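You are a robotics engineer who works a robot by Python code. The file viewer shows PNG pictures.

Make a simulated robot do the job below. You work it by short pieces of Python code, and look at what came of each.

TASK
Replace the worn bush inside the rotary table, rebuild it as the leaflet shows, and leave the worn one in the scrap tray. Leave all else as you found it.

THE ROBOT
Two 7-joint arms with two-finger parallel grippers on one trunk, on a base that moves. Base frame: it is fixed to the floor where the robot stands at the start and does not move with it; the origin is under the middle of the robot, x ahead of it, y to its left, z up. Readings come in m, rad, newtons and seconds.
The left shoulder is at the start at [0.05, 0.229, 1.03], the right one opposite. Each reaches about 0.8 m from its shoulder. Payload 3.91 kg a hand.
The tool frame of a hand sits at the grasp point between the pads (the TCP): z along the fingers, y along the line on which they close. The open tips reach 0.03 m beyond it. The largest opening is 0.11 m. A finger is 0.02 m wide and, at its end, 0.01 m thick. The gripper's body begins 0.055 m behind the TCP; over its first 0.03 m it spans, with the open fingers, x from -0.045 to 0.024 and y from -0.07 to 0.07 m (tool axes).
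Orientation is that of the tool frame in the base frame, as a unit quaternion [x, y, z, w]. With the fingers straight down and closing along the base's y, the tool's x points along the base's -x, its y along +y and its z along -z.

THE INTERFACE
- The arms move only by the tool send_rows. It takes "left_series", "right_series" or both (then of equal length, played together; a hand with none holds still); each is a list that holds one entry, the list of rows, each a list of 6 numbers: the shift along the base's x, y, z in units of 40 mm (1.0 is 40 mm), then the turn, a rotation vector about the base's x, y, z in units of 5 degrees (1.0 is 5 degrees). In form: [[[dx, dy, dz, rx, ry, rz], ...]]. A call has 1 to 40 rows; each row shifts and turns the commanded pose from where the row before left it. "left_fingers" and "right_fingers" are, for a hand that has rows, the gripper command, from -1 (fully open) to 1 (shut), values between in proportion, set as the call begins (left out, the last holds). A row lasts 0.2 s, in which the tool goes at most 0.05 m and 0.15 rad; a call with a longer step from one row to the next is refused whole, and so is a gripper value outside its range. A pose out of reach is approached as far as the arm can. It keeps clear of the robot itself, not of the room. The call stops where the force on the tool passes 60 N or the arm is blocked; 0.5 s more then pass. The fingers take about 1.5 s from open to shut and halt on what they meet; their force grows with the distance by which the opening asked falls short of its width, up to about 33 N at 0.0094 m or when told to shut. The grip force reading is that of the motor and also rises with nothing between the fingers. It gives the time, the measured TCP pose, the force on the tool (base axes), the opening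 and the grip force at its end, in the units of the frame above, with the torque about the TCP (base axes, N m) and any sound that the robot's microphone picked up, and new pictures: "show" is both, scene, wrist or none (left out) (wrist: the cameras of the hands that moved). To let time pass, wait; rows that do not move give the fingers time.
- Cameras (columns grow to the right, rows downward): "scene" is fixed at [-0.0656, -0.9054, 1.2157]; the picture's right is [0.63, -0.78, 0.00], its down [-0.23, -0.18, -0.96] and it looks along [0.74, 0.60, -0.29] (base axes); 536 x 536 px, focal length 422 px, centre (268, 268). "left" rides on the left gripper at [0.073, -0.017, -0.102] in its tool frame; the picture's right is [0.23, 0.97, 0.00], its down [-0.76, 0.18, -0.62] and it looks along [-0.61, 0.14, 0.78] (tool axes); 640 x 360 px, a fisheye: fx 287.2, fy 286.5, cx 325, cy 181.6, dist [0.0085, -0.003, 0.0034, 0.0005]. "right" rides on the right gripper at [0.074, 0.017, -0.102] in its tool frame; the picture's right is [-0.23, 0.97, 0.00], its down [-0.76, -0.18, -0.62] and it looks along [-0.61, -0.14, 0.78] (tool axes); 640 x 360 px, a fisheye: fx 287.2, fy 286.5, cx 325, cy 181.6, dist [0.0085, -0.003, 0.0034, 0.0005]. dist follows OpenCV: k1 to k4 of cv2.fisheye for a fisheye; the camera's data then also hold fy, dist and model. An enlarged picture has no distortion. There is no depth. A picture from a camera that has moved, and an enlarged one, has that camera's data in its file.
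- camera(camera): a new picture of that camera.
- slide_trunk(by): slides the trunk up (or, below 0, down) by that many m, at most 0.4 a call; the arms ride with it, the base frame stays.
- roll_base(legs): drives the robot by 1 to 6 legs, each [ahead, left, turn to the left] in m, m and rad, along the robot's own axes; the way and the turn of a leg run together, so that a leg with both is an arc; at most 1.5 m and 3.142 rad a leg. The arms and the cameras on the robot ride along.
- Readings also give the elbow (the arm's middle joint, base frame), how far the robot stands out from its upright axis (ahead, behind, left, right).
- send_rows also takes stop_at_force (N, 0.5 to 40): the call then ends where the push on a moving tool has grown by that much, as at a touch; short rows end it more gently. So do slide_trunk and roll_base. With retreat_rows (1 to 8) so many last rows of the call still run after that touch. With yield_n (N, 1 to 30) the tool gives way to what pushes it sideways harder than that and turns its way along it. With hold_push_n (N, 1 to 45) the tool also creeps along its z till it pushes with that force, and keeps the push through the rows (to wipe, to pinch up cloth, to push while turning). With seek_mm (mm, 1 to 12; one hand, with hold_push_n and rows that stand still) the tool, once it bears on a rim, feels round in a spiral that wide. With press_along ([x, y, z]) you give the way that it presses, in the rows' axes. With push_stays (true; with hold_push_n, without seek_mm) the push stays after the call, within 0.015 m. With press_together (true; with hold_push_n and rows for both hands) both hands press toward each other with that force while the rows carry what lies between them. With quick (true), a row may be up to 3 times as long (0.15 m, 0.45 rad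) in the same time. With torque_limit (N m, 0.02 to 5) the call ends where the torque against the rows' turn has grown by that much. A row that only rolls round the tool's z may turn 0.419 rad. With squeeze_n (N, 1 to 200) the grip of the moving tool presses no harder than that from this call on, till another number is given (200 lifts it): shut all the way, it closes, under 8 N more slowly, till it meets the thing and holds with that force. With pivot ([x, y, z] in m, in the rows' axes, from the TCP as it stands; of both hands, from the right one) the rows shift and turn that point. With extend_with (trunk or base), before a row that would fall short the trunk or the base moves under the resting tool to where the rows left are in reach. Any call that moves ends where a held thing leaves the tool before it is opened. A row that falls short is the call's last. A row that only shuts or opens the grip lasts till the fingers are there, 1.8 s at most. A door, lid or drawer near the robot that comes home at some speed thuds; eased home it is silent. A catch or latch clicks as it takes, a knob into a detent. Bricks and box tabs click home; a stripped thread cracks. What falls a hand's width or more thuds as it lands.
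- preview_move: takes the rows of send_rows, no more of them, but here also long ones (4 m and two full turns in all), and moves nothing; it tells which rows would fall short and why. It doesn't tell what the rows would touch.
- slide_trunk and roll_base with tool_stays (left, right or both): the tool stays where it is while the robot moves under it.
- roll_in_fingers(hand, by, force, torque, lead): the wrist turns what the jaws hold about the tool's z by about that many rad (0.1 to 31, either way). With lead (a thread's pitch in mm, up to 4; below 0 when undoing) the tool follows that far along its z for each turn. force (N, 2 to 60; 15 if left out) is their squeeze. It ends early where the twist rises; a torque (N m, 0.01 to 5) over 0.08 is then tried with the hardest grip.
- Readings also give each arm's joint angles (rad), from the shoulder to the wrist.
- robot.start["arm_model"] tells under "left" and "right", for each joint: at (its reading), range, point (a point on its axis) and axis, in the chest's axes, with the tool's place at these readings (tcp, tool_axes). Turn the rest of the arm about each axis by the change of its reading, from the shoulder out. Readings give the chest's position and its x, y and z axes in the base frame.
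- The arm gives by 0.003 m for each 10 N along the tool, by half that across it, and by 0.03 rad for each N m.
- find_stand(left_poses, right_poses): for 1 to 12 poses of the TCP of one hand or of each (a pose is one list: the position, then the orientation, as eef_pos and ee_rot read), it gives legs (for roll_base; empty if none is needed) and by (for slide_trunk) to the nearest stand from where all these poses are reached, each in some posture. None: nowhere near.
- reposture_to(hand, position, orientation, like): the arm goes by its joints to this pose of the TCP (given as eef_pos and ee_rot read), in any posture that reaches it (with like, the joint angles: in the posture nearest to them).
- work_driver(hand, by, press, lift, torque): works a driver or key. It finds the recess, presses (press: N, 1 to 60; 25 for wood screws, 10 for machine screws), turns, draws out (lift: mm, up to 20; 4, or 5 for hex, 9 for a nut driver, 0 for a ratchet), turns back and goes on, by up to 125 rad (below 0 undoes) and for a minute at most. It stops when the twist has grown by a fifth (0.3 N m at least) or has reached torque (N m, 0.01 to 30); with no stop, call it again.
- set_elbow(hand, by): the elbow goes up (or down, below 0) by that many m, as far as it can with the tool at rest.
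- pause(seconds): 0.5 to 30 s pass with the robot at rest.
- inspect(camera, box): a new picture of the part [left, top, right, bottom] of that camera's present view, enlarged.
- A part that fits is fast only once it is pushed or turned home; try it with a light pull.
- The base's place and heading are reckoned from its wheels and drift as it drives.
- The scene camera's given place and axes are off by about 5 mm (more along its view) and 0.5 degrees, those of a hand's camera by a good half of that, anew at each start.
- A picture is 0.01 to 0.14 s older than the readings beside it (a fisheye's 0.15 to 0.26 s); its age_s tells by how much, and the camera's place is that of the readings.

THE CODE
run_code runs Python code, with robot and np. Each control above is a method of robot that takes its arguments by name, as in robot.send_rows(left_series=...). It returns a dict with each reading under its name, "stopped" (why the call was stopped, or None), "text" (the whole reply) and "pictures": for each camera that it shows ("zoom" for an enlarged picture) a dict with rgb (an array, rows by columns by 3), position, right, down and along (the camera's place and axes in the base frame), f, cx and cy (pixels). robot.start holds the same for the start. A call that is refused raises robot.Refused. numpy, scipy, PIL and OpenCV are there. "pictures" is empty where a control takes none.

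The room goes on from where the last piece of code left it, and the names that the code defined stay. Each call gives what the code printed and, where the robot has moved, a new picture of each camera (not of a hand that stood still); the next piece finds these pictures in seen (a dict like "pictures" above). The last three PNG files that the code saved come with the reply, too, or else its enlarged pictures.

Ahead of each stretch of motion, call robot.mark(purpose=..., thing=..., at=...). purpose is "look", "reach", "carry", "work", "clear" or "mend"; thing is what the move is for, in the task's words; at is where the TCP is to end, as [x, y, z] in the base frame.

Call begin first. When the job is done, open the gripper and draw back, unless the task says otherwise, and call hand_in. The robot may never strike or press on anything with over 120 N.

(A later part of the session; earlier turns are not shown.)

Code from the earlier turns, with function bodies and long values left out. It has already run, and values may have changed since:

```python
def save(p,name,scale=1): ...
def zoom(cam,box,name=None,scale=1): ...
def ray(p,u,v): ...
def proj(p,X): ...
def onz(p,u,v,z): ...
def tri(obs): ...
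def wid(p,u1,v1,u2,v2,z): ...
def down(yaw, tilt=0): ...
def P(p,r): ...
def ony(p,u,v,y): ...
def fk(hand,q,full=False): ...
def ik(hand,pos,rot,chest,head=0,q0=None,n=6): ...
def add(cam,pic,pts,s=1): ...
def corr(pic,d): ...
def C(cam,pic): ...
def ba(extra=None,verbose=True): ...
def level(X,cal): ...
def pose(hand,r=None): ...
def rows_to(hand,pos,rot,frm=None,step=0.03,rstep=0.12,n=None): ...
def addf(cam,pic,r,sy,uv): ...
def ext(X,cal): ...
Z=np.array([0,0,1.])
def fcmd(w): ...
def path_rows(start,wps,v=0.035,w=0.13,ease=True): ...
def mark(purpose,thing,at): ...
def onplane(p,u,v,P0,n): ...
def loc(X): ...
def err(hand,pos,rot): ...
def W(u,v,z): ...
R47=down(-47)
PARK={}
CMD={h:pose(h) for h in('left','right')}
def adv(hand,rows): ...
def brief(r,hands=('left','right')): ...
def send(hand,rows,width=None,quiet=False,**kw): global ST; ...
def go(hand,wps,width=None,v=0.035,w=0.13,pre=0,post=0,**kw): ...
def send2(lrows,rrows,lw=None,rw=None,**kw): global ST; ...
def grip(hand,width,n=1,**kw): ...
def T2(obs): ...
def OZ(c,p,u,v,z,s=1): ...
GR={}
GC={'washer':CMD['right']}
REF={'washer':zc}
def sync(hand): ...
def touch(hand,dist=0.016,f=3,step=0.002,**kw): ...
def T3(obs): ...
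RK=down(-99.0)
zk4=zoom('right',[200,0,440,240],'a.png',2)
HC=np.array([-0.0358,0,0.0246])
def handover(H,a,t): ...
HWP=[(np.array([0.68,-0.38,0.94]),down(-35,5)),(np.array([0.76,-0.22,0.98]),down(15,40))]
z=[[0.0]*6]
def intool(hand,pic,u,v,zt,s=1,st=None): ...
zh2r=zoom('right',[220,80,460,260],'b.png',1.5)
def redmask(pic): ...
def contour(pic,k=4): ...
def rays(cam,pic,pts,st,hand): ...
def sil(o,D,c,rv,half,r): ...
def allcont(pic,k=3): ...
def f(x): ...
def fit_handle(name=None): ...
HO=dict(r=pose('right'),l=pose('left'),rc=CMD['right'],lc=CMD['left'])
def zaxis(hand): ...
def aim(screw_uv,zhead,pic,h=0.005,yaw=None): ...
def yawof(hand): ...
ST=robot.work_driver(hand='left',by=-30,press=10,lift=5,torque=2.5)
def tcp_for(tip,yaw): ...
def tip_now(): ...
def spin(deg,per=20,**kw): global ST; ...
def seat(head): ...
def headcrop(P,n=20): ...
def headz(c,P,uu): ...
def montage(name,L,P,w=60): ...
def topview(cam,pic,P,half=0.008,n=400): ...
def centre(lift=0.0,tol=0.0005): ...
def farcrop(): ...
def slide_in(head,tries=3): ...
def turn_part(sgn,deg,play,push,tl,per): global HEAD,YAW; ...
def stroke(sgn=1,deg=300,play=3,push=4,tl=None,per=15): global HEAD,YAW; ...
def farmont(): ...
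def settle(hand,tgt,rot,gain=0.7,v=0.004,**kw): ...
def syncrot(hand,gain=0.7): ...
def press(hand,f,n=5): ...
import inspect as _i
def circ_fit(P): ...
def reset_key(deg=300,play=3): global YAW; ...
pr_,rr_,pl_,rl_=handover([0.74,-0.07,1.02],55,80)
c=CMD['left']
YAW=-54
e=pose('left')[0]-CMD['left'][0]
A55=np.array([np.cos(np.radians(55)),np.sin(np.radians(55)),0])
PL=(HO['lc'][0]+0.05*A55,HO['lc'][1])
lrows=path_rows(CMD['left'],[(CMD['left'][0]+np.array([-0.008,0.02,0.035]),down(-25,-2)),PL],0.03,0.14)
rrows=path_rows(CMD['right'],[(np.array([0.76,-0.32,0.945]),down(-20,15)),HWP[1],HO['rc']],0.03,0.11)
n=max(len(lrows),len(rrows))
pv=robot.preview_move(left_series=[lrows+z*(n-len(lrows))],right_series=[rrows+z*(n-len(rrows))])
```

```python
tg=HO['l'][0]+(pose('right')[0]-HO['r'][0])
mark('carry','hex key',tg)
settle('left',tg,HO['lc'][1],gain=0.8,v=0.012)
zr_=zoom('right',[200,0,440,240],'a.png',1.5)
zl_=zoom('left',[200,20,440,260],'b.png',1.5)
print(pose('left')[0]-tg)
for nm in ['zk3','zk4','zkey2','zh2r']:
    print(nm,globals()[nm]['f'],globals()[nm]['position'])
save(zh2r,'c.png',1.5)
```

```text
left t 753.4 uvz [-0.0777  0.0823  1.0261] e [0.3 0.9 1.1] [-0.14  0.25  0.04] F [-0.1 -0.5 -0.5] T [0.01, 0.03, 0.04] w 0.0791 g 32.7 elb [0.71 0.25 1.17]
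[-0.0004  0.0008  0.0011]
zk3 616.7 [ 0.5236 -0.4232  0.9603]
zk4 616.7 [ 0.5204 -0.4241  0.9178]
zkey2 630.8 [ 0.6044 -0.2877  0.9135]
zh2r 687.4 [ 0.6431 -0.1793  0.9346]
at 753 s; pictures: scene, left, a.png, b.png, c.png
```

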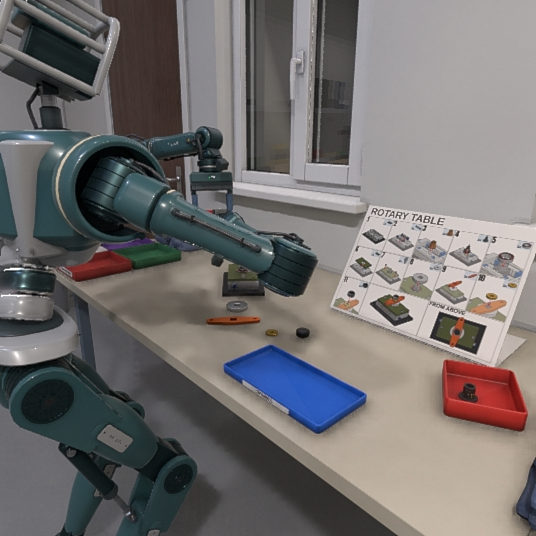

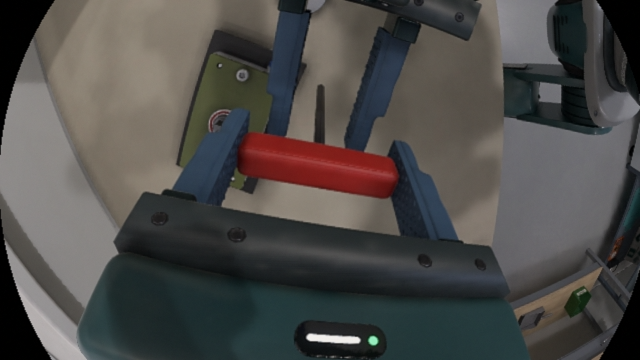

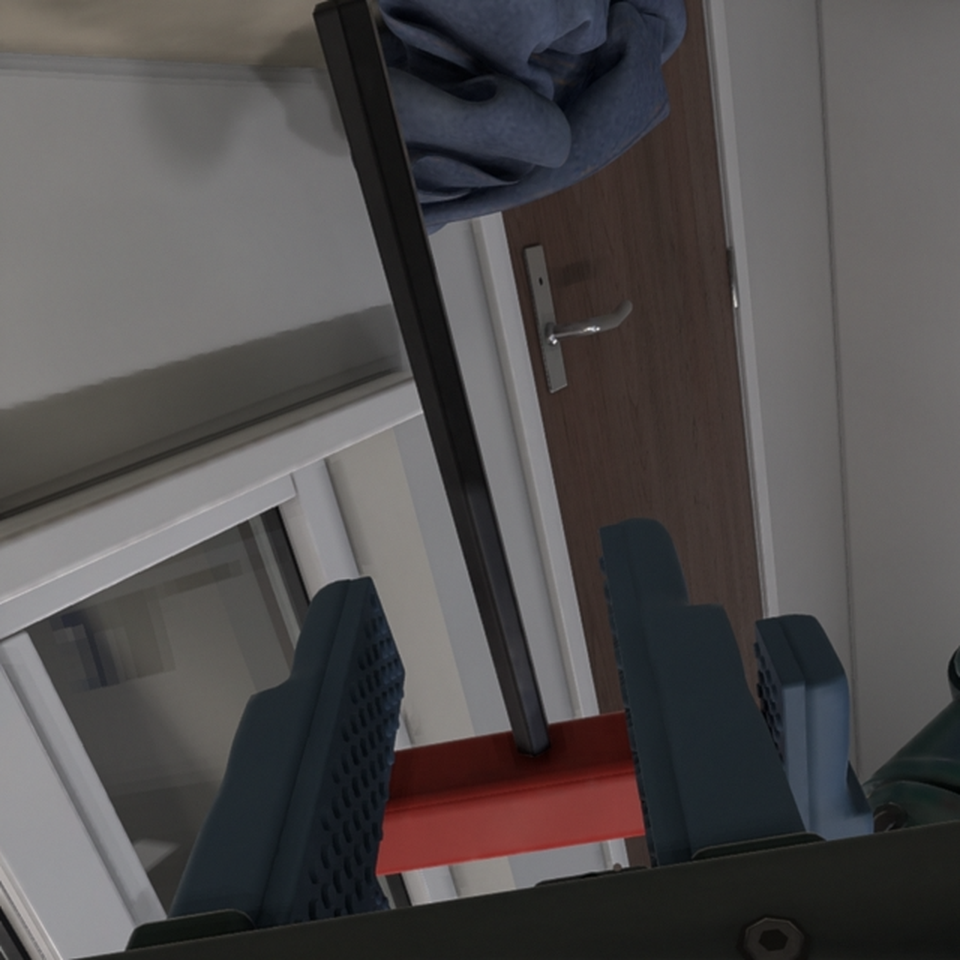

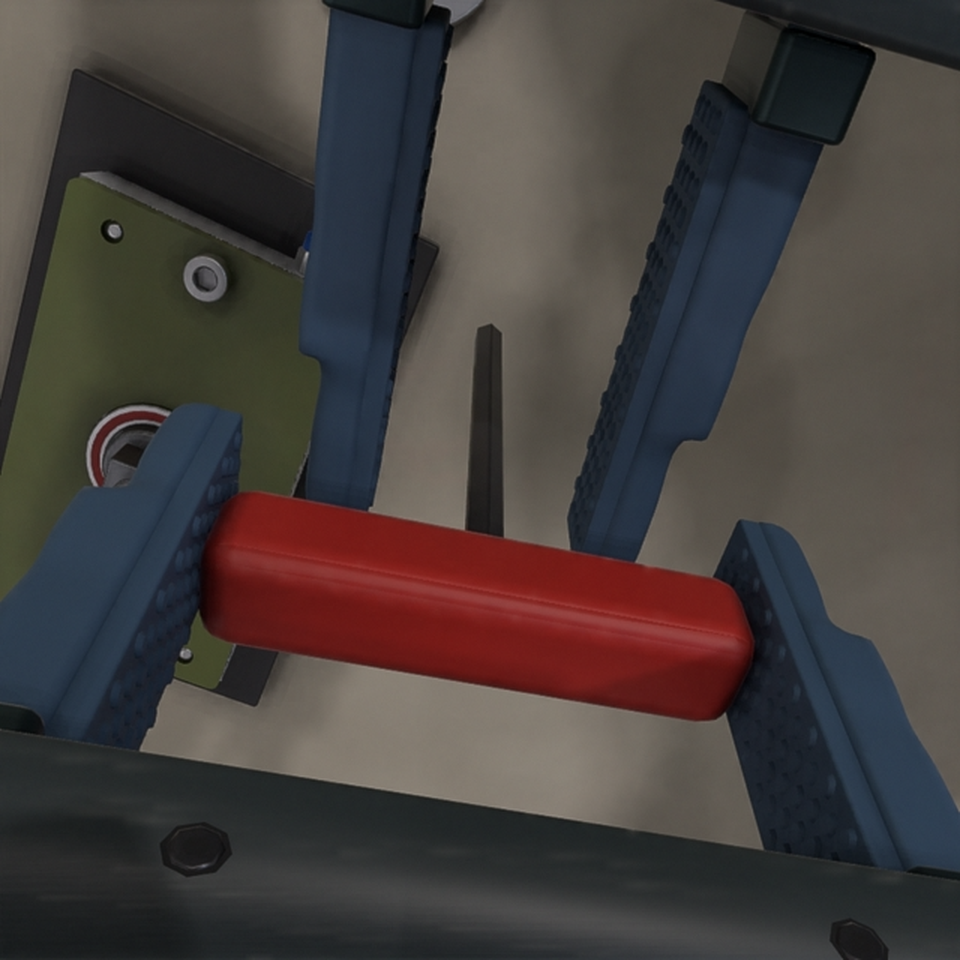

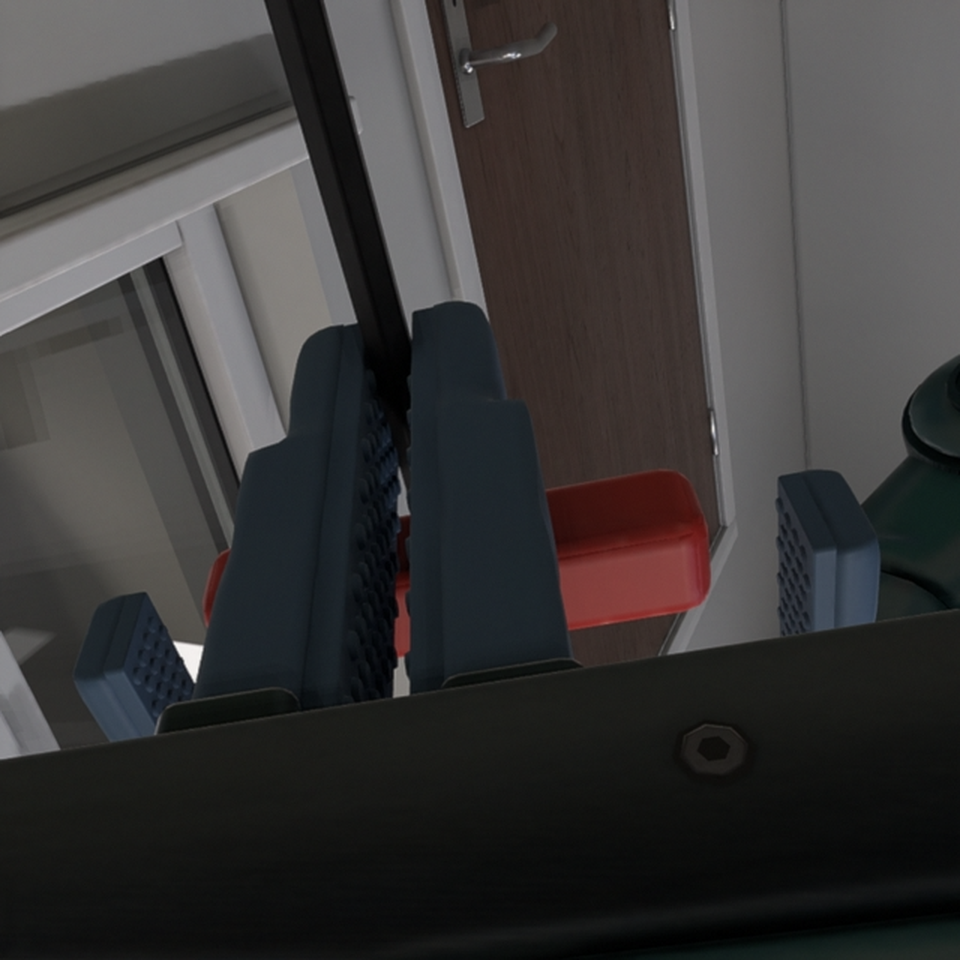

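```python
pR,RR=pose('right'); pL,RLf=pose('left')
cam=C('right',zr_)
o1,d1=ray(cam,346/1.5,6/1.5); o2,d2=ray(cam,533/1.5,750/1.5)
sh=RLf.apply(np.array([-0.002,0,0.1227])-np.array([0,0,0.021]))
t,res,_,_=np.linalg.lstsq(np.c_[d1,-d2],sh,rcond=None)
tipR=RR.inv().apply(o1+d1*t[0]-pR); rootR=RR.inv().apply(o2+d2*t[1]-pR); print(tipR.round(4),rootR.round(4),res)
print('by left readings',RR.inv().apply(pL+RLf.apply([-0.002,0,0.1227])-pR).round(4),RR.inv().apply(pL+RLf.apply([0,0,0.021])-pR).round(4))
# first pass for comparison
pR0,RR0=HO['r']; pL0,RL0=HO['l']; print('then',RR0.inv().apply(pL0+RL0.apply([-0.0034,0,0.1227])-pR0).round(4),RR0.inv().apply(pL0+RL0.apply([0,0,0.021])-pR0).round(4))
zs=zoom('scene',[185,165,265,245],'a.png',2)
```

```text
[0.0766 0.0015 0.0232] [-0.025   0.0003  0.0207] [0.]
by left readings [0.0816 0.0017 0.0214] [-0.0201  0.0015  0.0192]
then [0.0832 0.0016 0.0223] [-0.0185  0.0017  0.0193]
at 753 s; pictures: a.png
```

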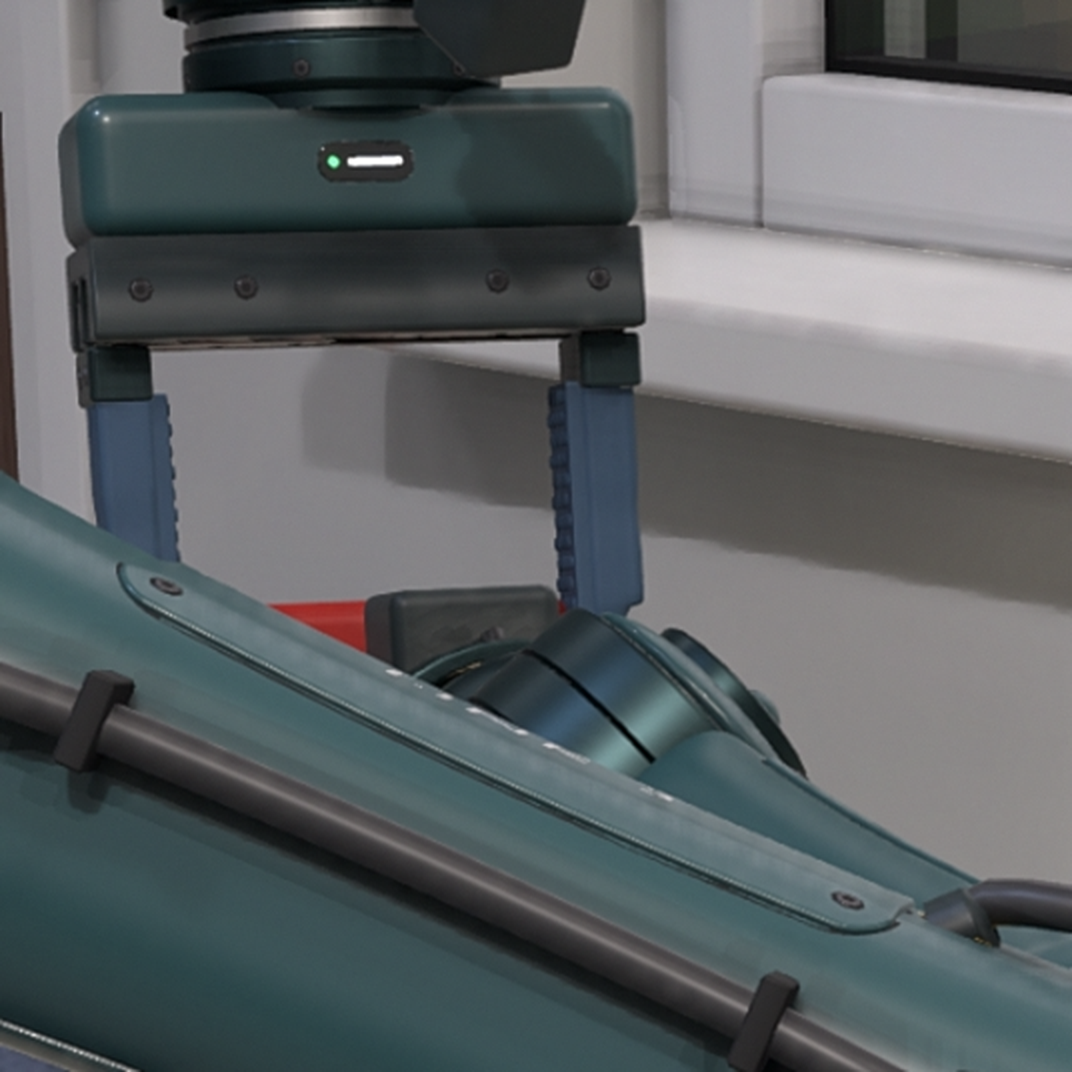

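```python
dl=RR.apply([0,-0.0003,0.0022])
mark('reach','hex key',pose('right')[0])
send2([list(map(float,np.r_[dl/0.04,0,0,0]))]+z*5,z*6,rw=0.0,squeeze_n=None) if False else None
rows=[list(map(float,np.r_[dl/0.04,0,0,0]))]+z*5
ST=robot.send_rows(left_series=[rows],right_series=[z*6],right_fingers=1.0); adv('left',rows); brief(ST)
zr_=zoom('right',[200,0,440,240],'a.png',1.5)
```

```text
left t 754.7 uvz [-0.0758  0.0818  1.0249] e [0.  0.1 0.3] [-0.14  0.25  0.04] F [-0.2 -0.4  0.3] T [-0.02, -0.03, 0.03] w 0.0791 g 33.1 elb [0.7  0.25 1.17]
right t 754.7 uvz [-0.1044  0.0757  0.9885] e [ 0.3 -0.1 -0.5] [-0.2   0.46  0.25] F [0.2 0.6 0.5] T [0.0, -0.06, -0.01] w 0.0049 g 32.8 elb [ 0.48 -0.52  1.01]
at 755 s; pictures: scene, right, a.png
```

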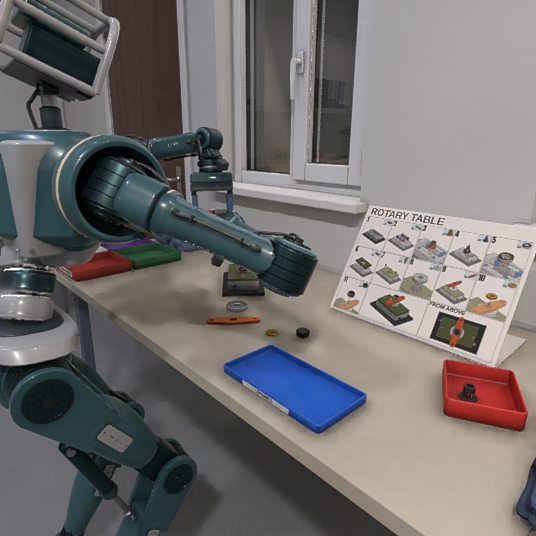

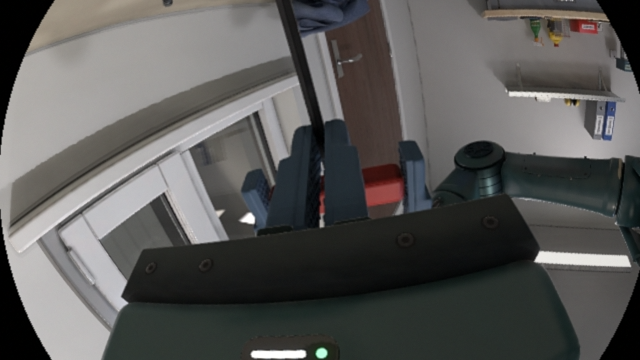

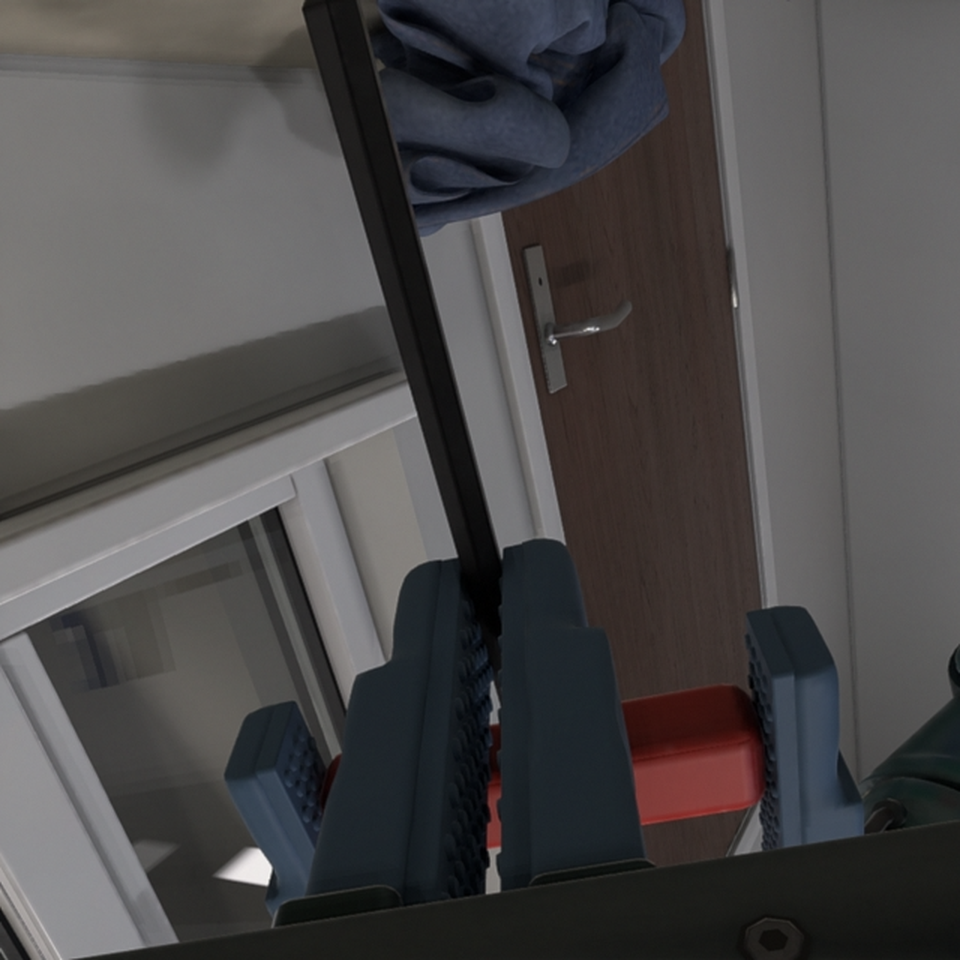

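```python
for nm in ['hold','pre','rl']:
    v=globals().get(nm); print(nm, loc(v) if isinstance(v,np.ndarray) else v)
RH=down(133,-72)
LWAIT=W(0.0,0.20,0.93)
c=CMD['left']
lw=[(c[0]+np.array([0.012,0.018,0.02]),c[1]),(c[0]+np.array([0.02,0.07,0.025]),down(75,-22)),(W(-0.02,0.19,0.99),down(110,-50)),(LWAIT,RH)]
lrows=path_rows(c,lw,0.03,0.13); print(len(lrows))
print(robot.preview_move(left_series=[lrows])['text'])
q,err,mg=ik('left',LWAIT,RH,np.array(ST['chest position']),-0.157,q0=ST['left_joint angles'],n=1); print(q.round(2),err,mg)
print(GR['key'][1].inv().__mul__(RK).magnitude())
```

```text
hold [-0.      0.0745  0.8588]
pre [0.0023 0.1424 0.8849]
rl Rotation.from_matrix(array([[ 0.2107, -0.7314,  0.6486],
                            [-0.226 , -0.682 , -0.6956],
                            [ 0.9511,  0.    , -0.309 ]]))
17
every row is in reach
[-0.33  0.25  0.1   2.48 -2.25  1.01 -0.5 ] 0.013446301980155563 0.03579387764858266
0.001452752463149449
at 755 s; pictures: scene
```

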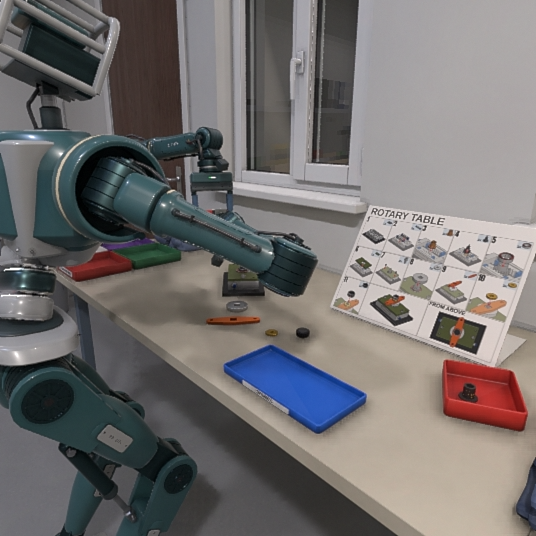

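```python
c=CMD['left']
LWAIT=(W(0.0,0.19,0.985),down(120,-45))
lrows=z*2+path_rows(c,[(c[0]+np.array([0.010,0.014,0.028]),c[1]),(c[0]+np.array([0.015,0.06,0.03]),down(75,-20)),LWAIT],0.022,0.12)
kp=GR['key'][0]
rrows=z*7+path_rows(CMD['right'],[HWP[1],HWP[0],(np.array([0.53,-0.475,0.885]),down(-90)),(kp+Z*0.035,RK),(kp+Z*0.016,RK)],0.04,0.135)
n=max(len(lrows),len(rrows)); print(len(lrows),len(rrows))
pv=robot.preview_move(left_series=[lrows+z*(n-len(lrows))],right_series=[rrows+z*(n-len(rrows))]); print(pv['text'])
if pv['text'].startswith('every row is in reach') and n<=40:
    mark('carry','hex key',kp)
    send2(lrows,rrows,lw=0.1)
    za=zoom('right',[140,0,500,300],'a.png',1.5); save(zk4,'b.png',1.5)
```

```text
17 34
every row is in reach
left t 762.4 uvz [0.001  0.1899 0.9871] e [ 1.  -0.1  2.1] [-0.14 -0.15  0.17] F [-0.2  0.2 -0.5] T [-0.02, 0.01, 0.02] w 0.1003 g 0.2 elb [0.55 0.46 1.12]
right t 762.4 uvz [-0.5449 -0.0606  0.8313] e [-0.8 -0.6  0.5] [ 0.2  -0.7   0.08] F [-0.   0.1  0.2] T [0.05, 0.0, -0.01] w 0.0049 g 33.3 elb [ 0.24 -0.56  1.17]
at 762 s; pictures: scene, right, left, a.png, b.png
```

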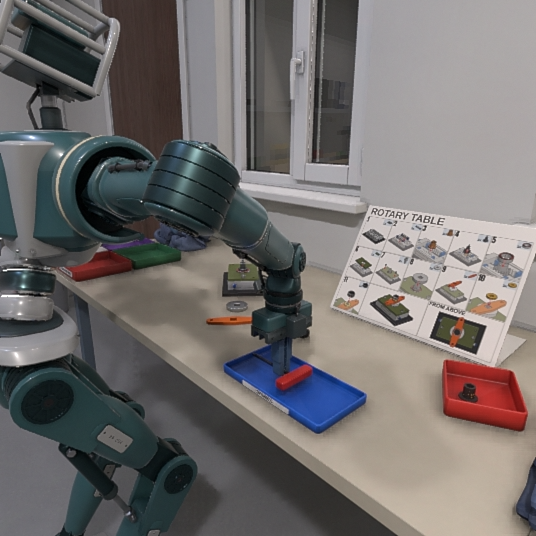

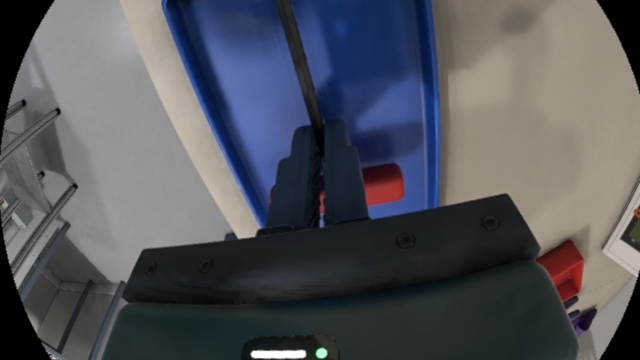

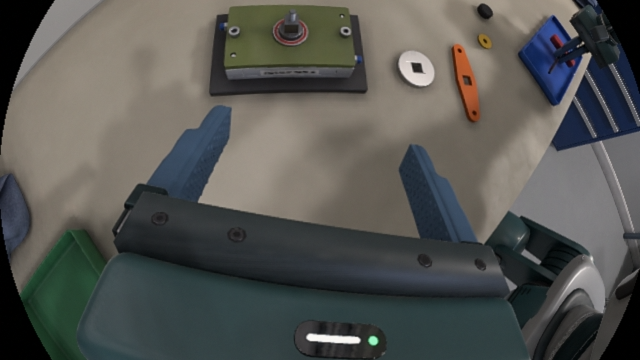

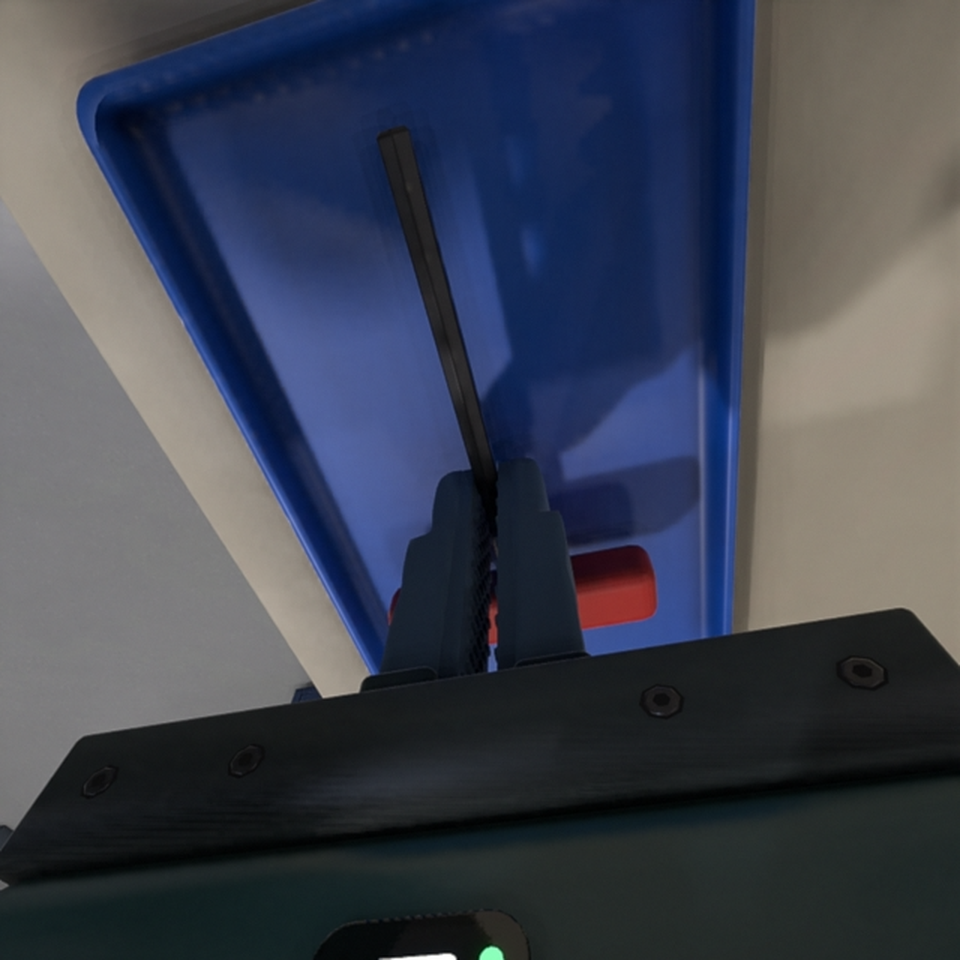

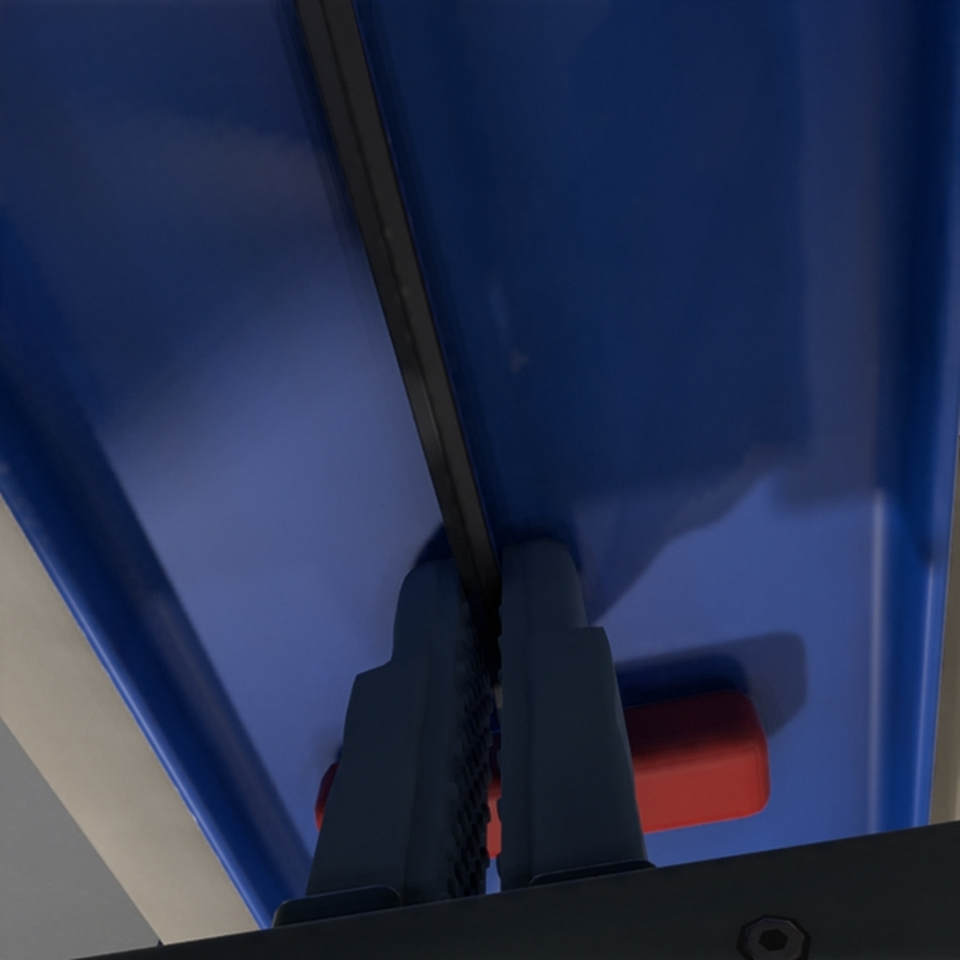

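```python
touch('right',0.018,2)
if ST['right_eef_pos'][2]<0.8185:
    c=CMD['right']
    mark('clear','hex key',c[0]+Z*0.05)
    go('right',[(c[0]+Z*0.05,RK)],width=0.034,v=0.018,pre=3)
za=zoom('right',[140,0,500,300],'a.png',1.5)
zs=zoom('scene',[215,330,375,440],'b.png',2)
```

```text
right t 764.5 uvz [-0.5436 -0.0607  0.8186] e [ 0.5 -0.6  0. ] [ 0.21 -0.47  0.08] F [-0.   0.1  1. ] T [0.02, 0.05, 0.01] w 0.0049 g 33.6 elb [ 0.24 -0.56  1.16]
  >> ["stopped in row 8 (right hand): the force on the tool changed by as much as was asked; the commanded pose now lies on the row's line, as far along as the tool got"]
at 765 s; pictures: scene, right, a.png, b.png
```

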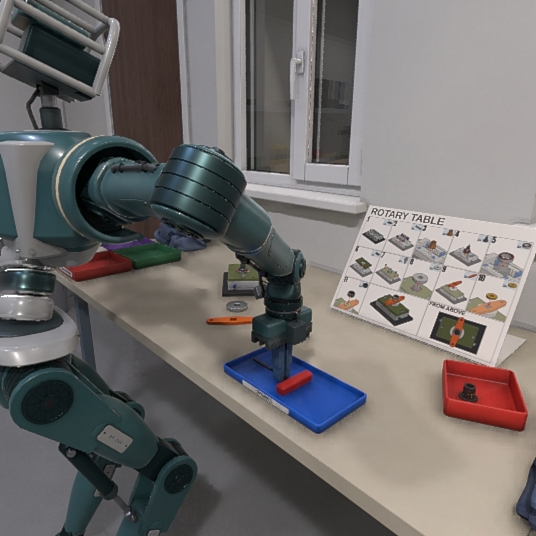

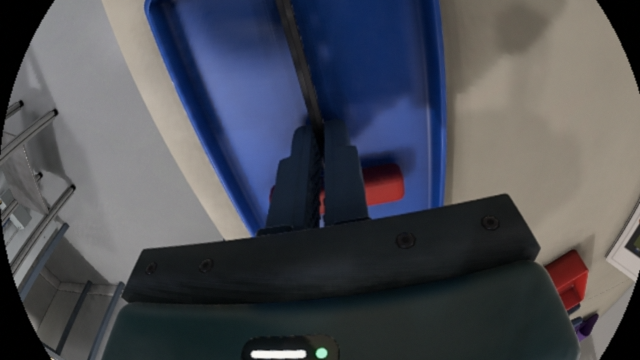

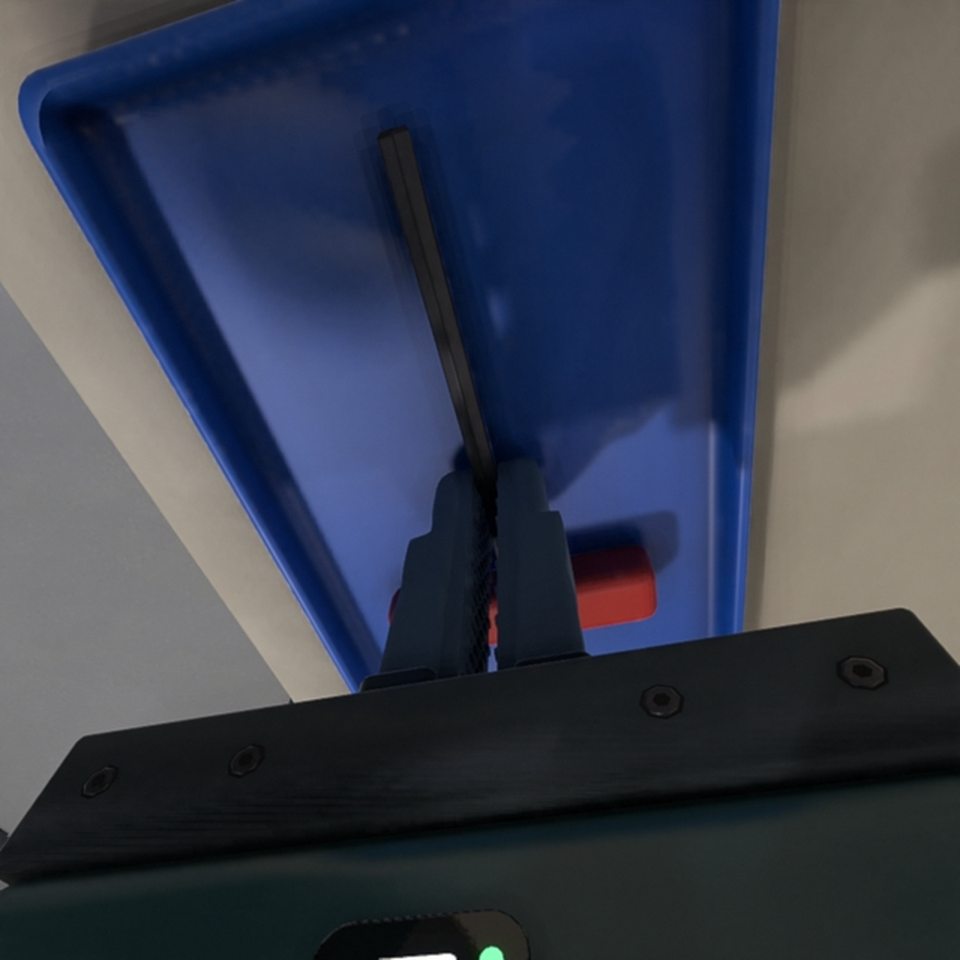

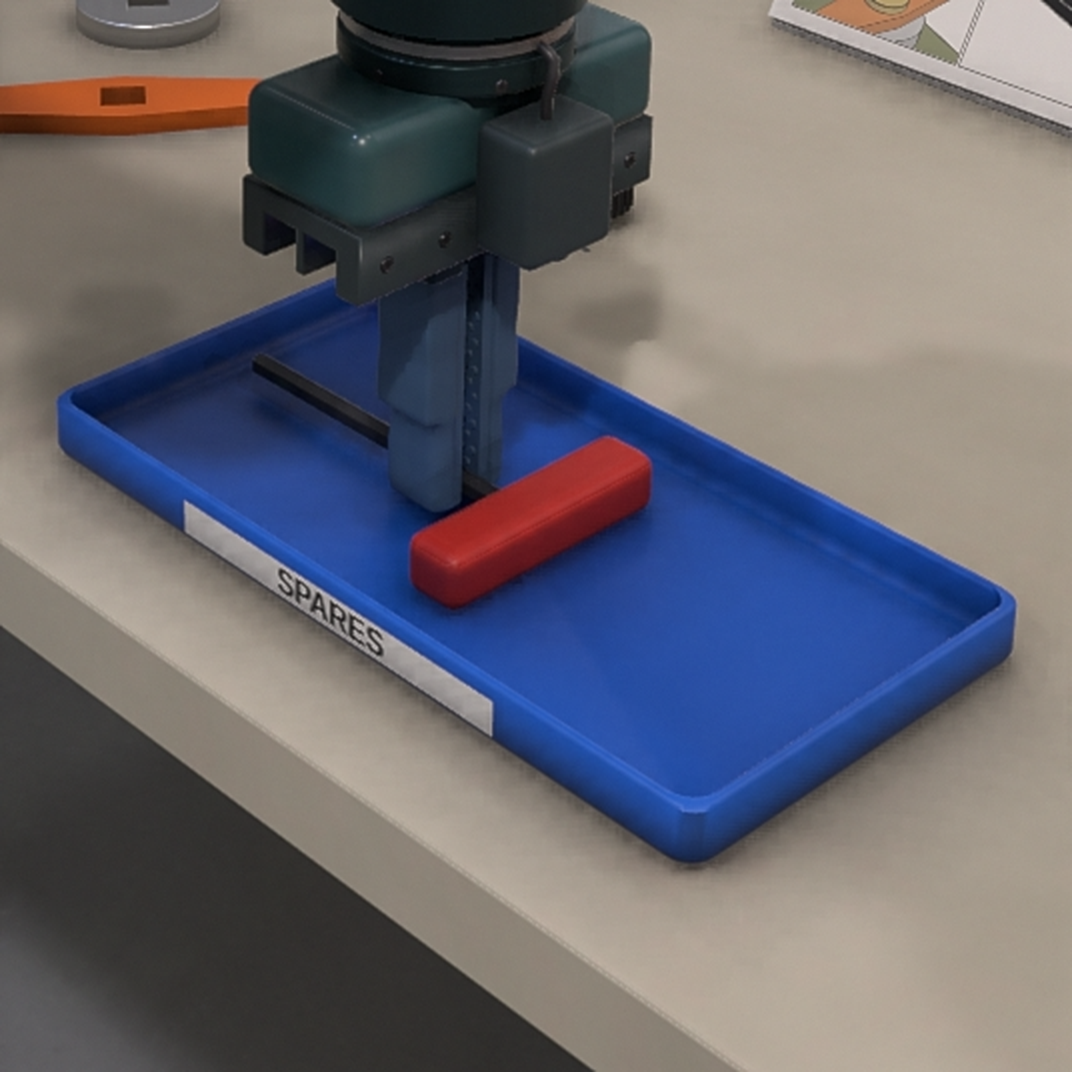

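```python
c=CMD['right']
mark('clear','hex key',c[0]+Z*0.035)
go('right',[(c[0]+Z*0.035,RK)],width=0.034,v=0.018,pre=3)
zs=zoom('scene',[215,330,375,440],'b.png',1.5)
dp=loc(PARK['disc'][0]); print(dp)
mark('reach','disc',PARK['disc'][0])
go('right',[(c[0]+np.array([0.03,0.03,0.07]),down(-92)),(W(dp[0]-0.04,dp[1]-0.008,0.875),down(-52)),(W(dp[0],dp[1],0.852),R47),(W(dp[0],dp[1],0.832),R47)],width=0.072,v=0.035)
za=zoom('right',[200,0,440,240],'a.png',1.5); save(REF['disc_park'],'c.png',1.5); print(REF['disc_park']['f'],za['f'])
```

```text
right t 766.7 uvz [-0.5439 -0.0613  0.8541] e [ 0.2 -1.3  0.5] [ 0.21 -0.47  0.08] F [0.3 0.2 0.5] T [0.03, -0.01, -0.03] w 0.0341 g 0.0 elb [ 0.23 -0.56  1.18]
[-0.1806  0.0185  0.8126]
right t 769.9 uvz [-0.179   0.0161  0.8317] e [ 1.6 -2.3 -0.3] [ 0.45 -0.18 -0.29] F [-0.2  0.6  0.5] T [-0.03, 0.0, -0.01] w 0.0719 g 0.1 elb [ 0.55 -0.45  1.02]
1061.9 616.7
at 770 s; pictures: scene, right, b.png, a.png, c.png
```

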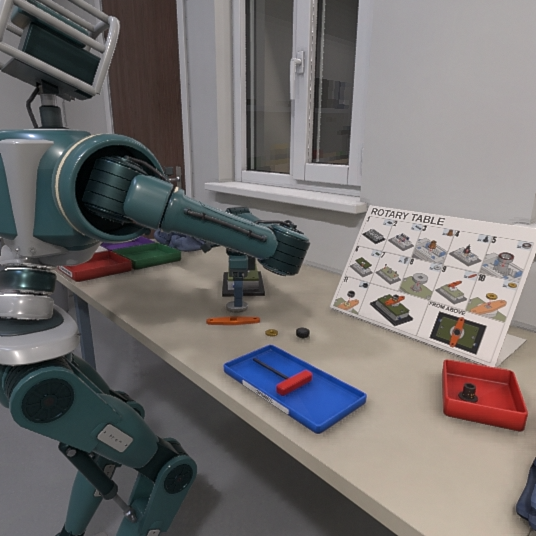

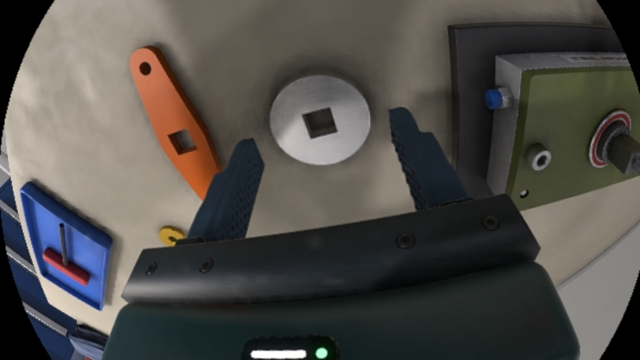

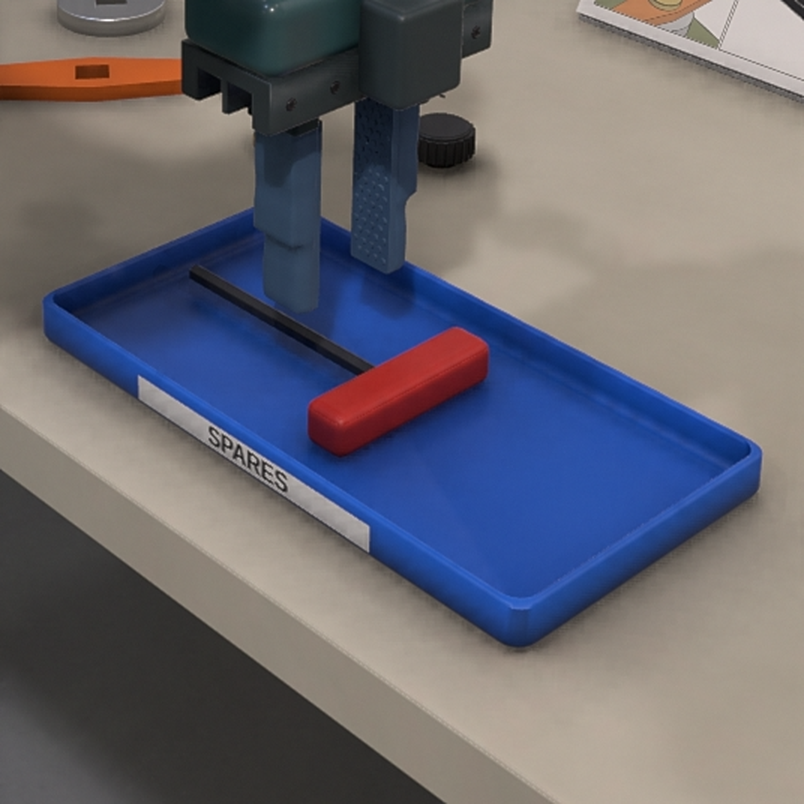

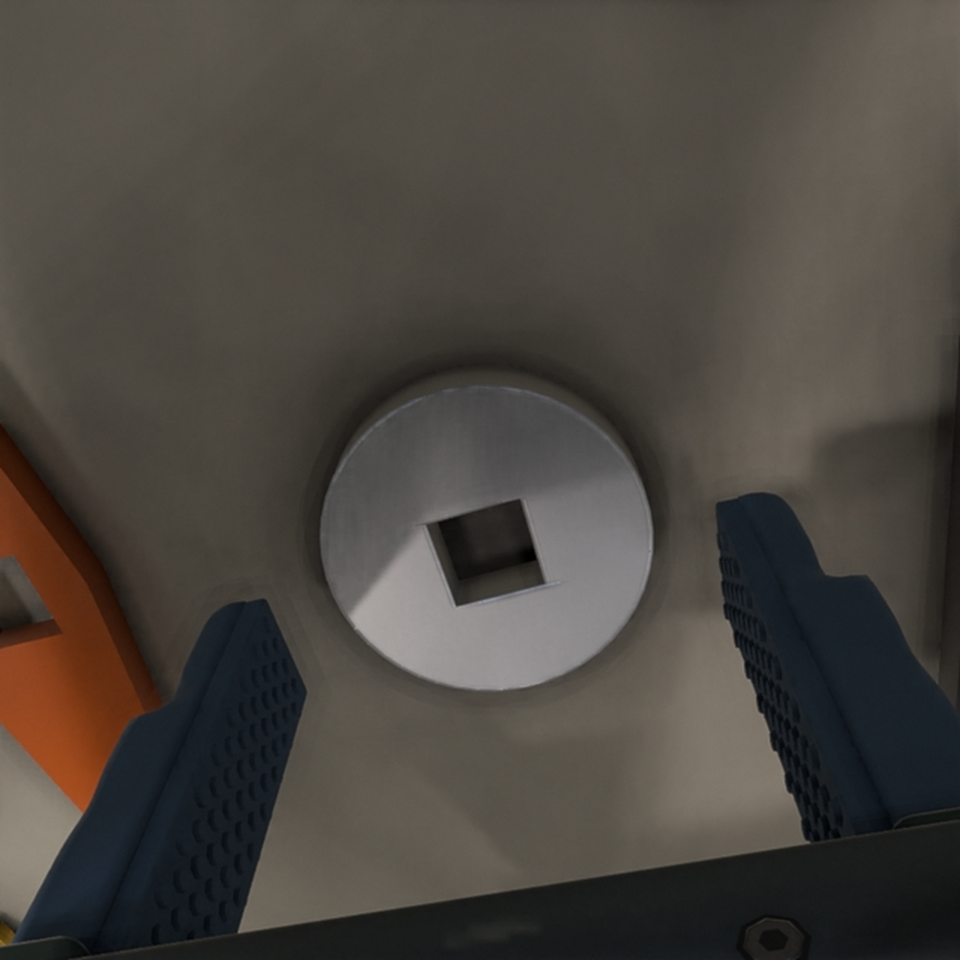

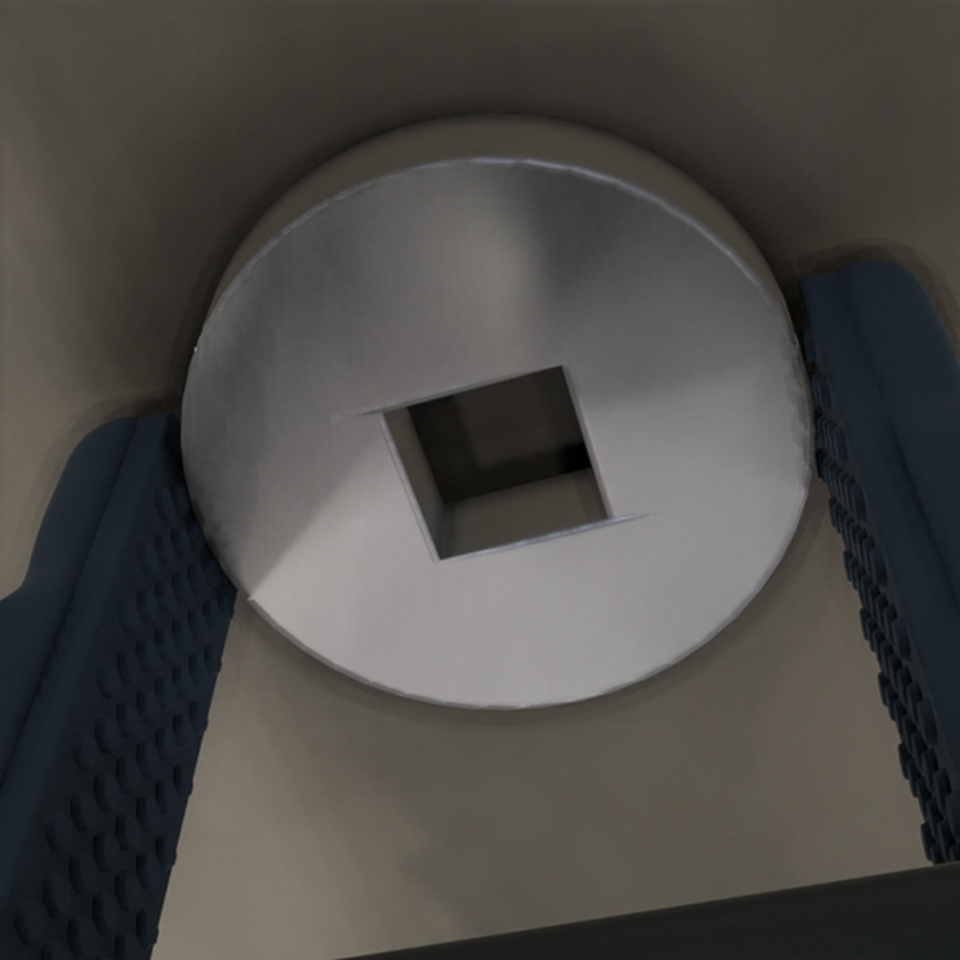

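```python
def sqm(pic,pts,zz,s=1.5):
    P=np.array([loc(onz(C('right',pic),u/s,v/s,zz)) for u,v in pts]); c=P.mean(0)
    an=np.degrees(np.arctan2(P[:,1]-c[1],P[:,0]-c[0])); an=(an%90)-45
    print('centre',c.round(4),'angle',an.round(1),an.mean().round(2),'side',(np.hypot(*(P-c)[:,:2].T).mean()*2**.5).round(4)); return c,an.mean()
cn,an=sqm(za,[(426,524),(522,499),(547,585),(456,605)],0.790)
cr,ar=sqm(REF['disc_park'],[(383,412),(563,365),(611,519),(440,560)],0.790)
print(loc(PARK['disc'][0]))
print(type(REF['disc']),type(REF['disc_up']))
```

```text
centre [-0.1802  0.0189  0.79  ] angle [3.1 1.9 2.2 1.2] 2.1 side 0.0164
centre [-0.1812  0.0199  0.79  ] angle [3.  2.9 3.2 2.5] 2.88 side 0.0165
[-0.1806  0.0185  0.8126]
<class 'dict'> <class 'tuple'>
at 770 s; pictures: none, as the robot has not moved
```

```python
tg=W(-0.1798,0.0178,0.8132)
settle('right',tg,down(-45),gain=0.6,v=0.006)
grip('right',0.0,n=4,squeeze_n=15)
zg=zoom('right',[200,0,440,240],'c.png',1.5)
assert 0.055<ST['right_width']<0.06
l=loc(CMD['right'][0])
mark('carry','disc',W(0.0008,-0.0003,0.8702))
go('right',[(W(l[0],l[1],0.835),down(-45)),(W(-0.15,0.015,0.890),R47),(W(-0.06,0.005,0.918),R47),(W(-0.008,0.0,0.918),R47),(W(0.0008,-0.0003,0.912),R47),(W(0.0008,-0.0003,0.896),R47)],v=0.024)
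za=zoom('right',[240,70,400,230],'a.png',1.5)
zs=zoom('scene',[228,245,258,275],'b.png',2)
```

```text
right t 771.3 uvz [-0.1801  0.018   0.8128] e [-0.3  0.2 -0.4] [ 0.56 -0.12 -0.18] F [ 0.2 -0.4 -0.2] T [0.01, 0.02, 0.01] w 0.0719 g 0.1 elb [ 0.55 -0.45  1.01]
right t 773.3 uvz [-0.18    0.0179  0.8127] e [-0.2  0.1 -0.5] [ 0.51 -0.02 -0.18] F [ 0.2  0.8 -0.1] T [-0.01, 0.04, 0.0] w 0.0576 g 13.2 elb [ 0.55 -0.45  1.01]
right t 776.2 uvz [0.0017 0.0005 0.8964] e [0.9 0.8 0.4] [ 0.29 -0.37  0.23] F [ 0.1  0.4 -1.2] T [-0.01, -0.02, 0.02] w 0.0576 g 12.6 elb [ 0.63 -0.29  1.08]
at 776 s; pictures: scene, right, c.png, a.png, b.png
```

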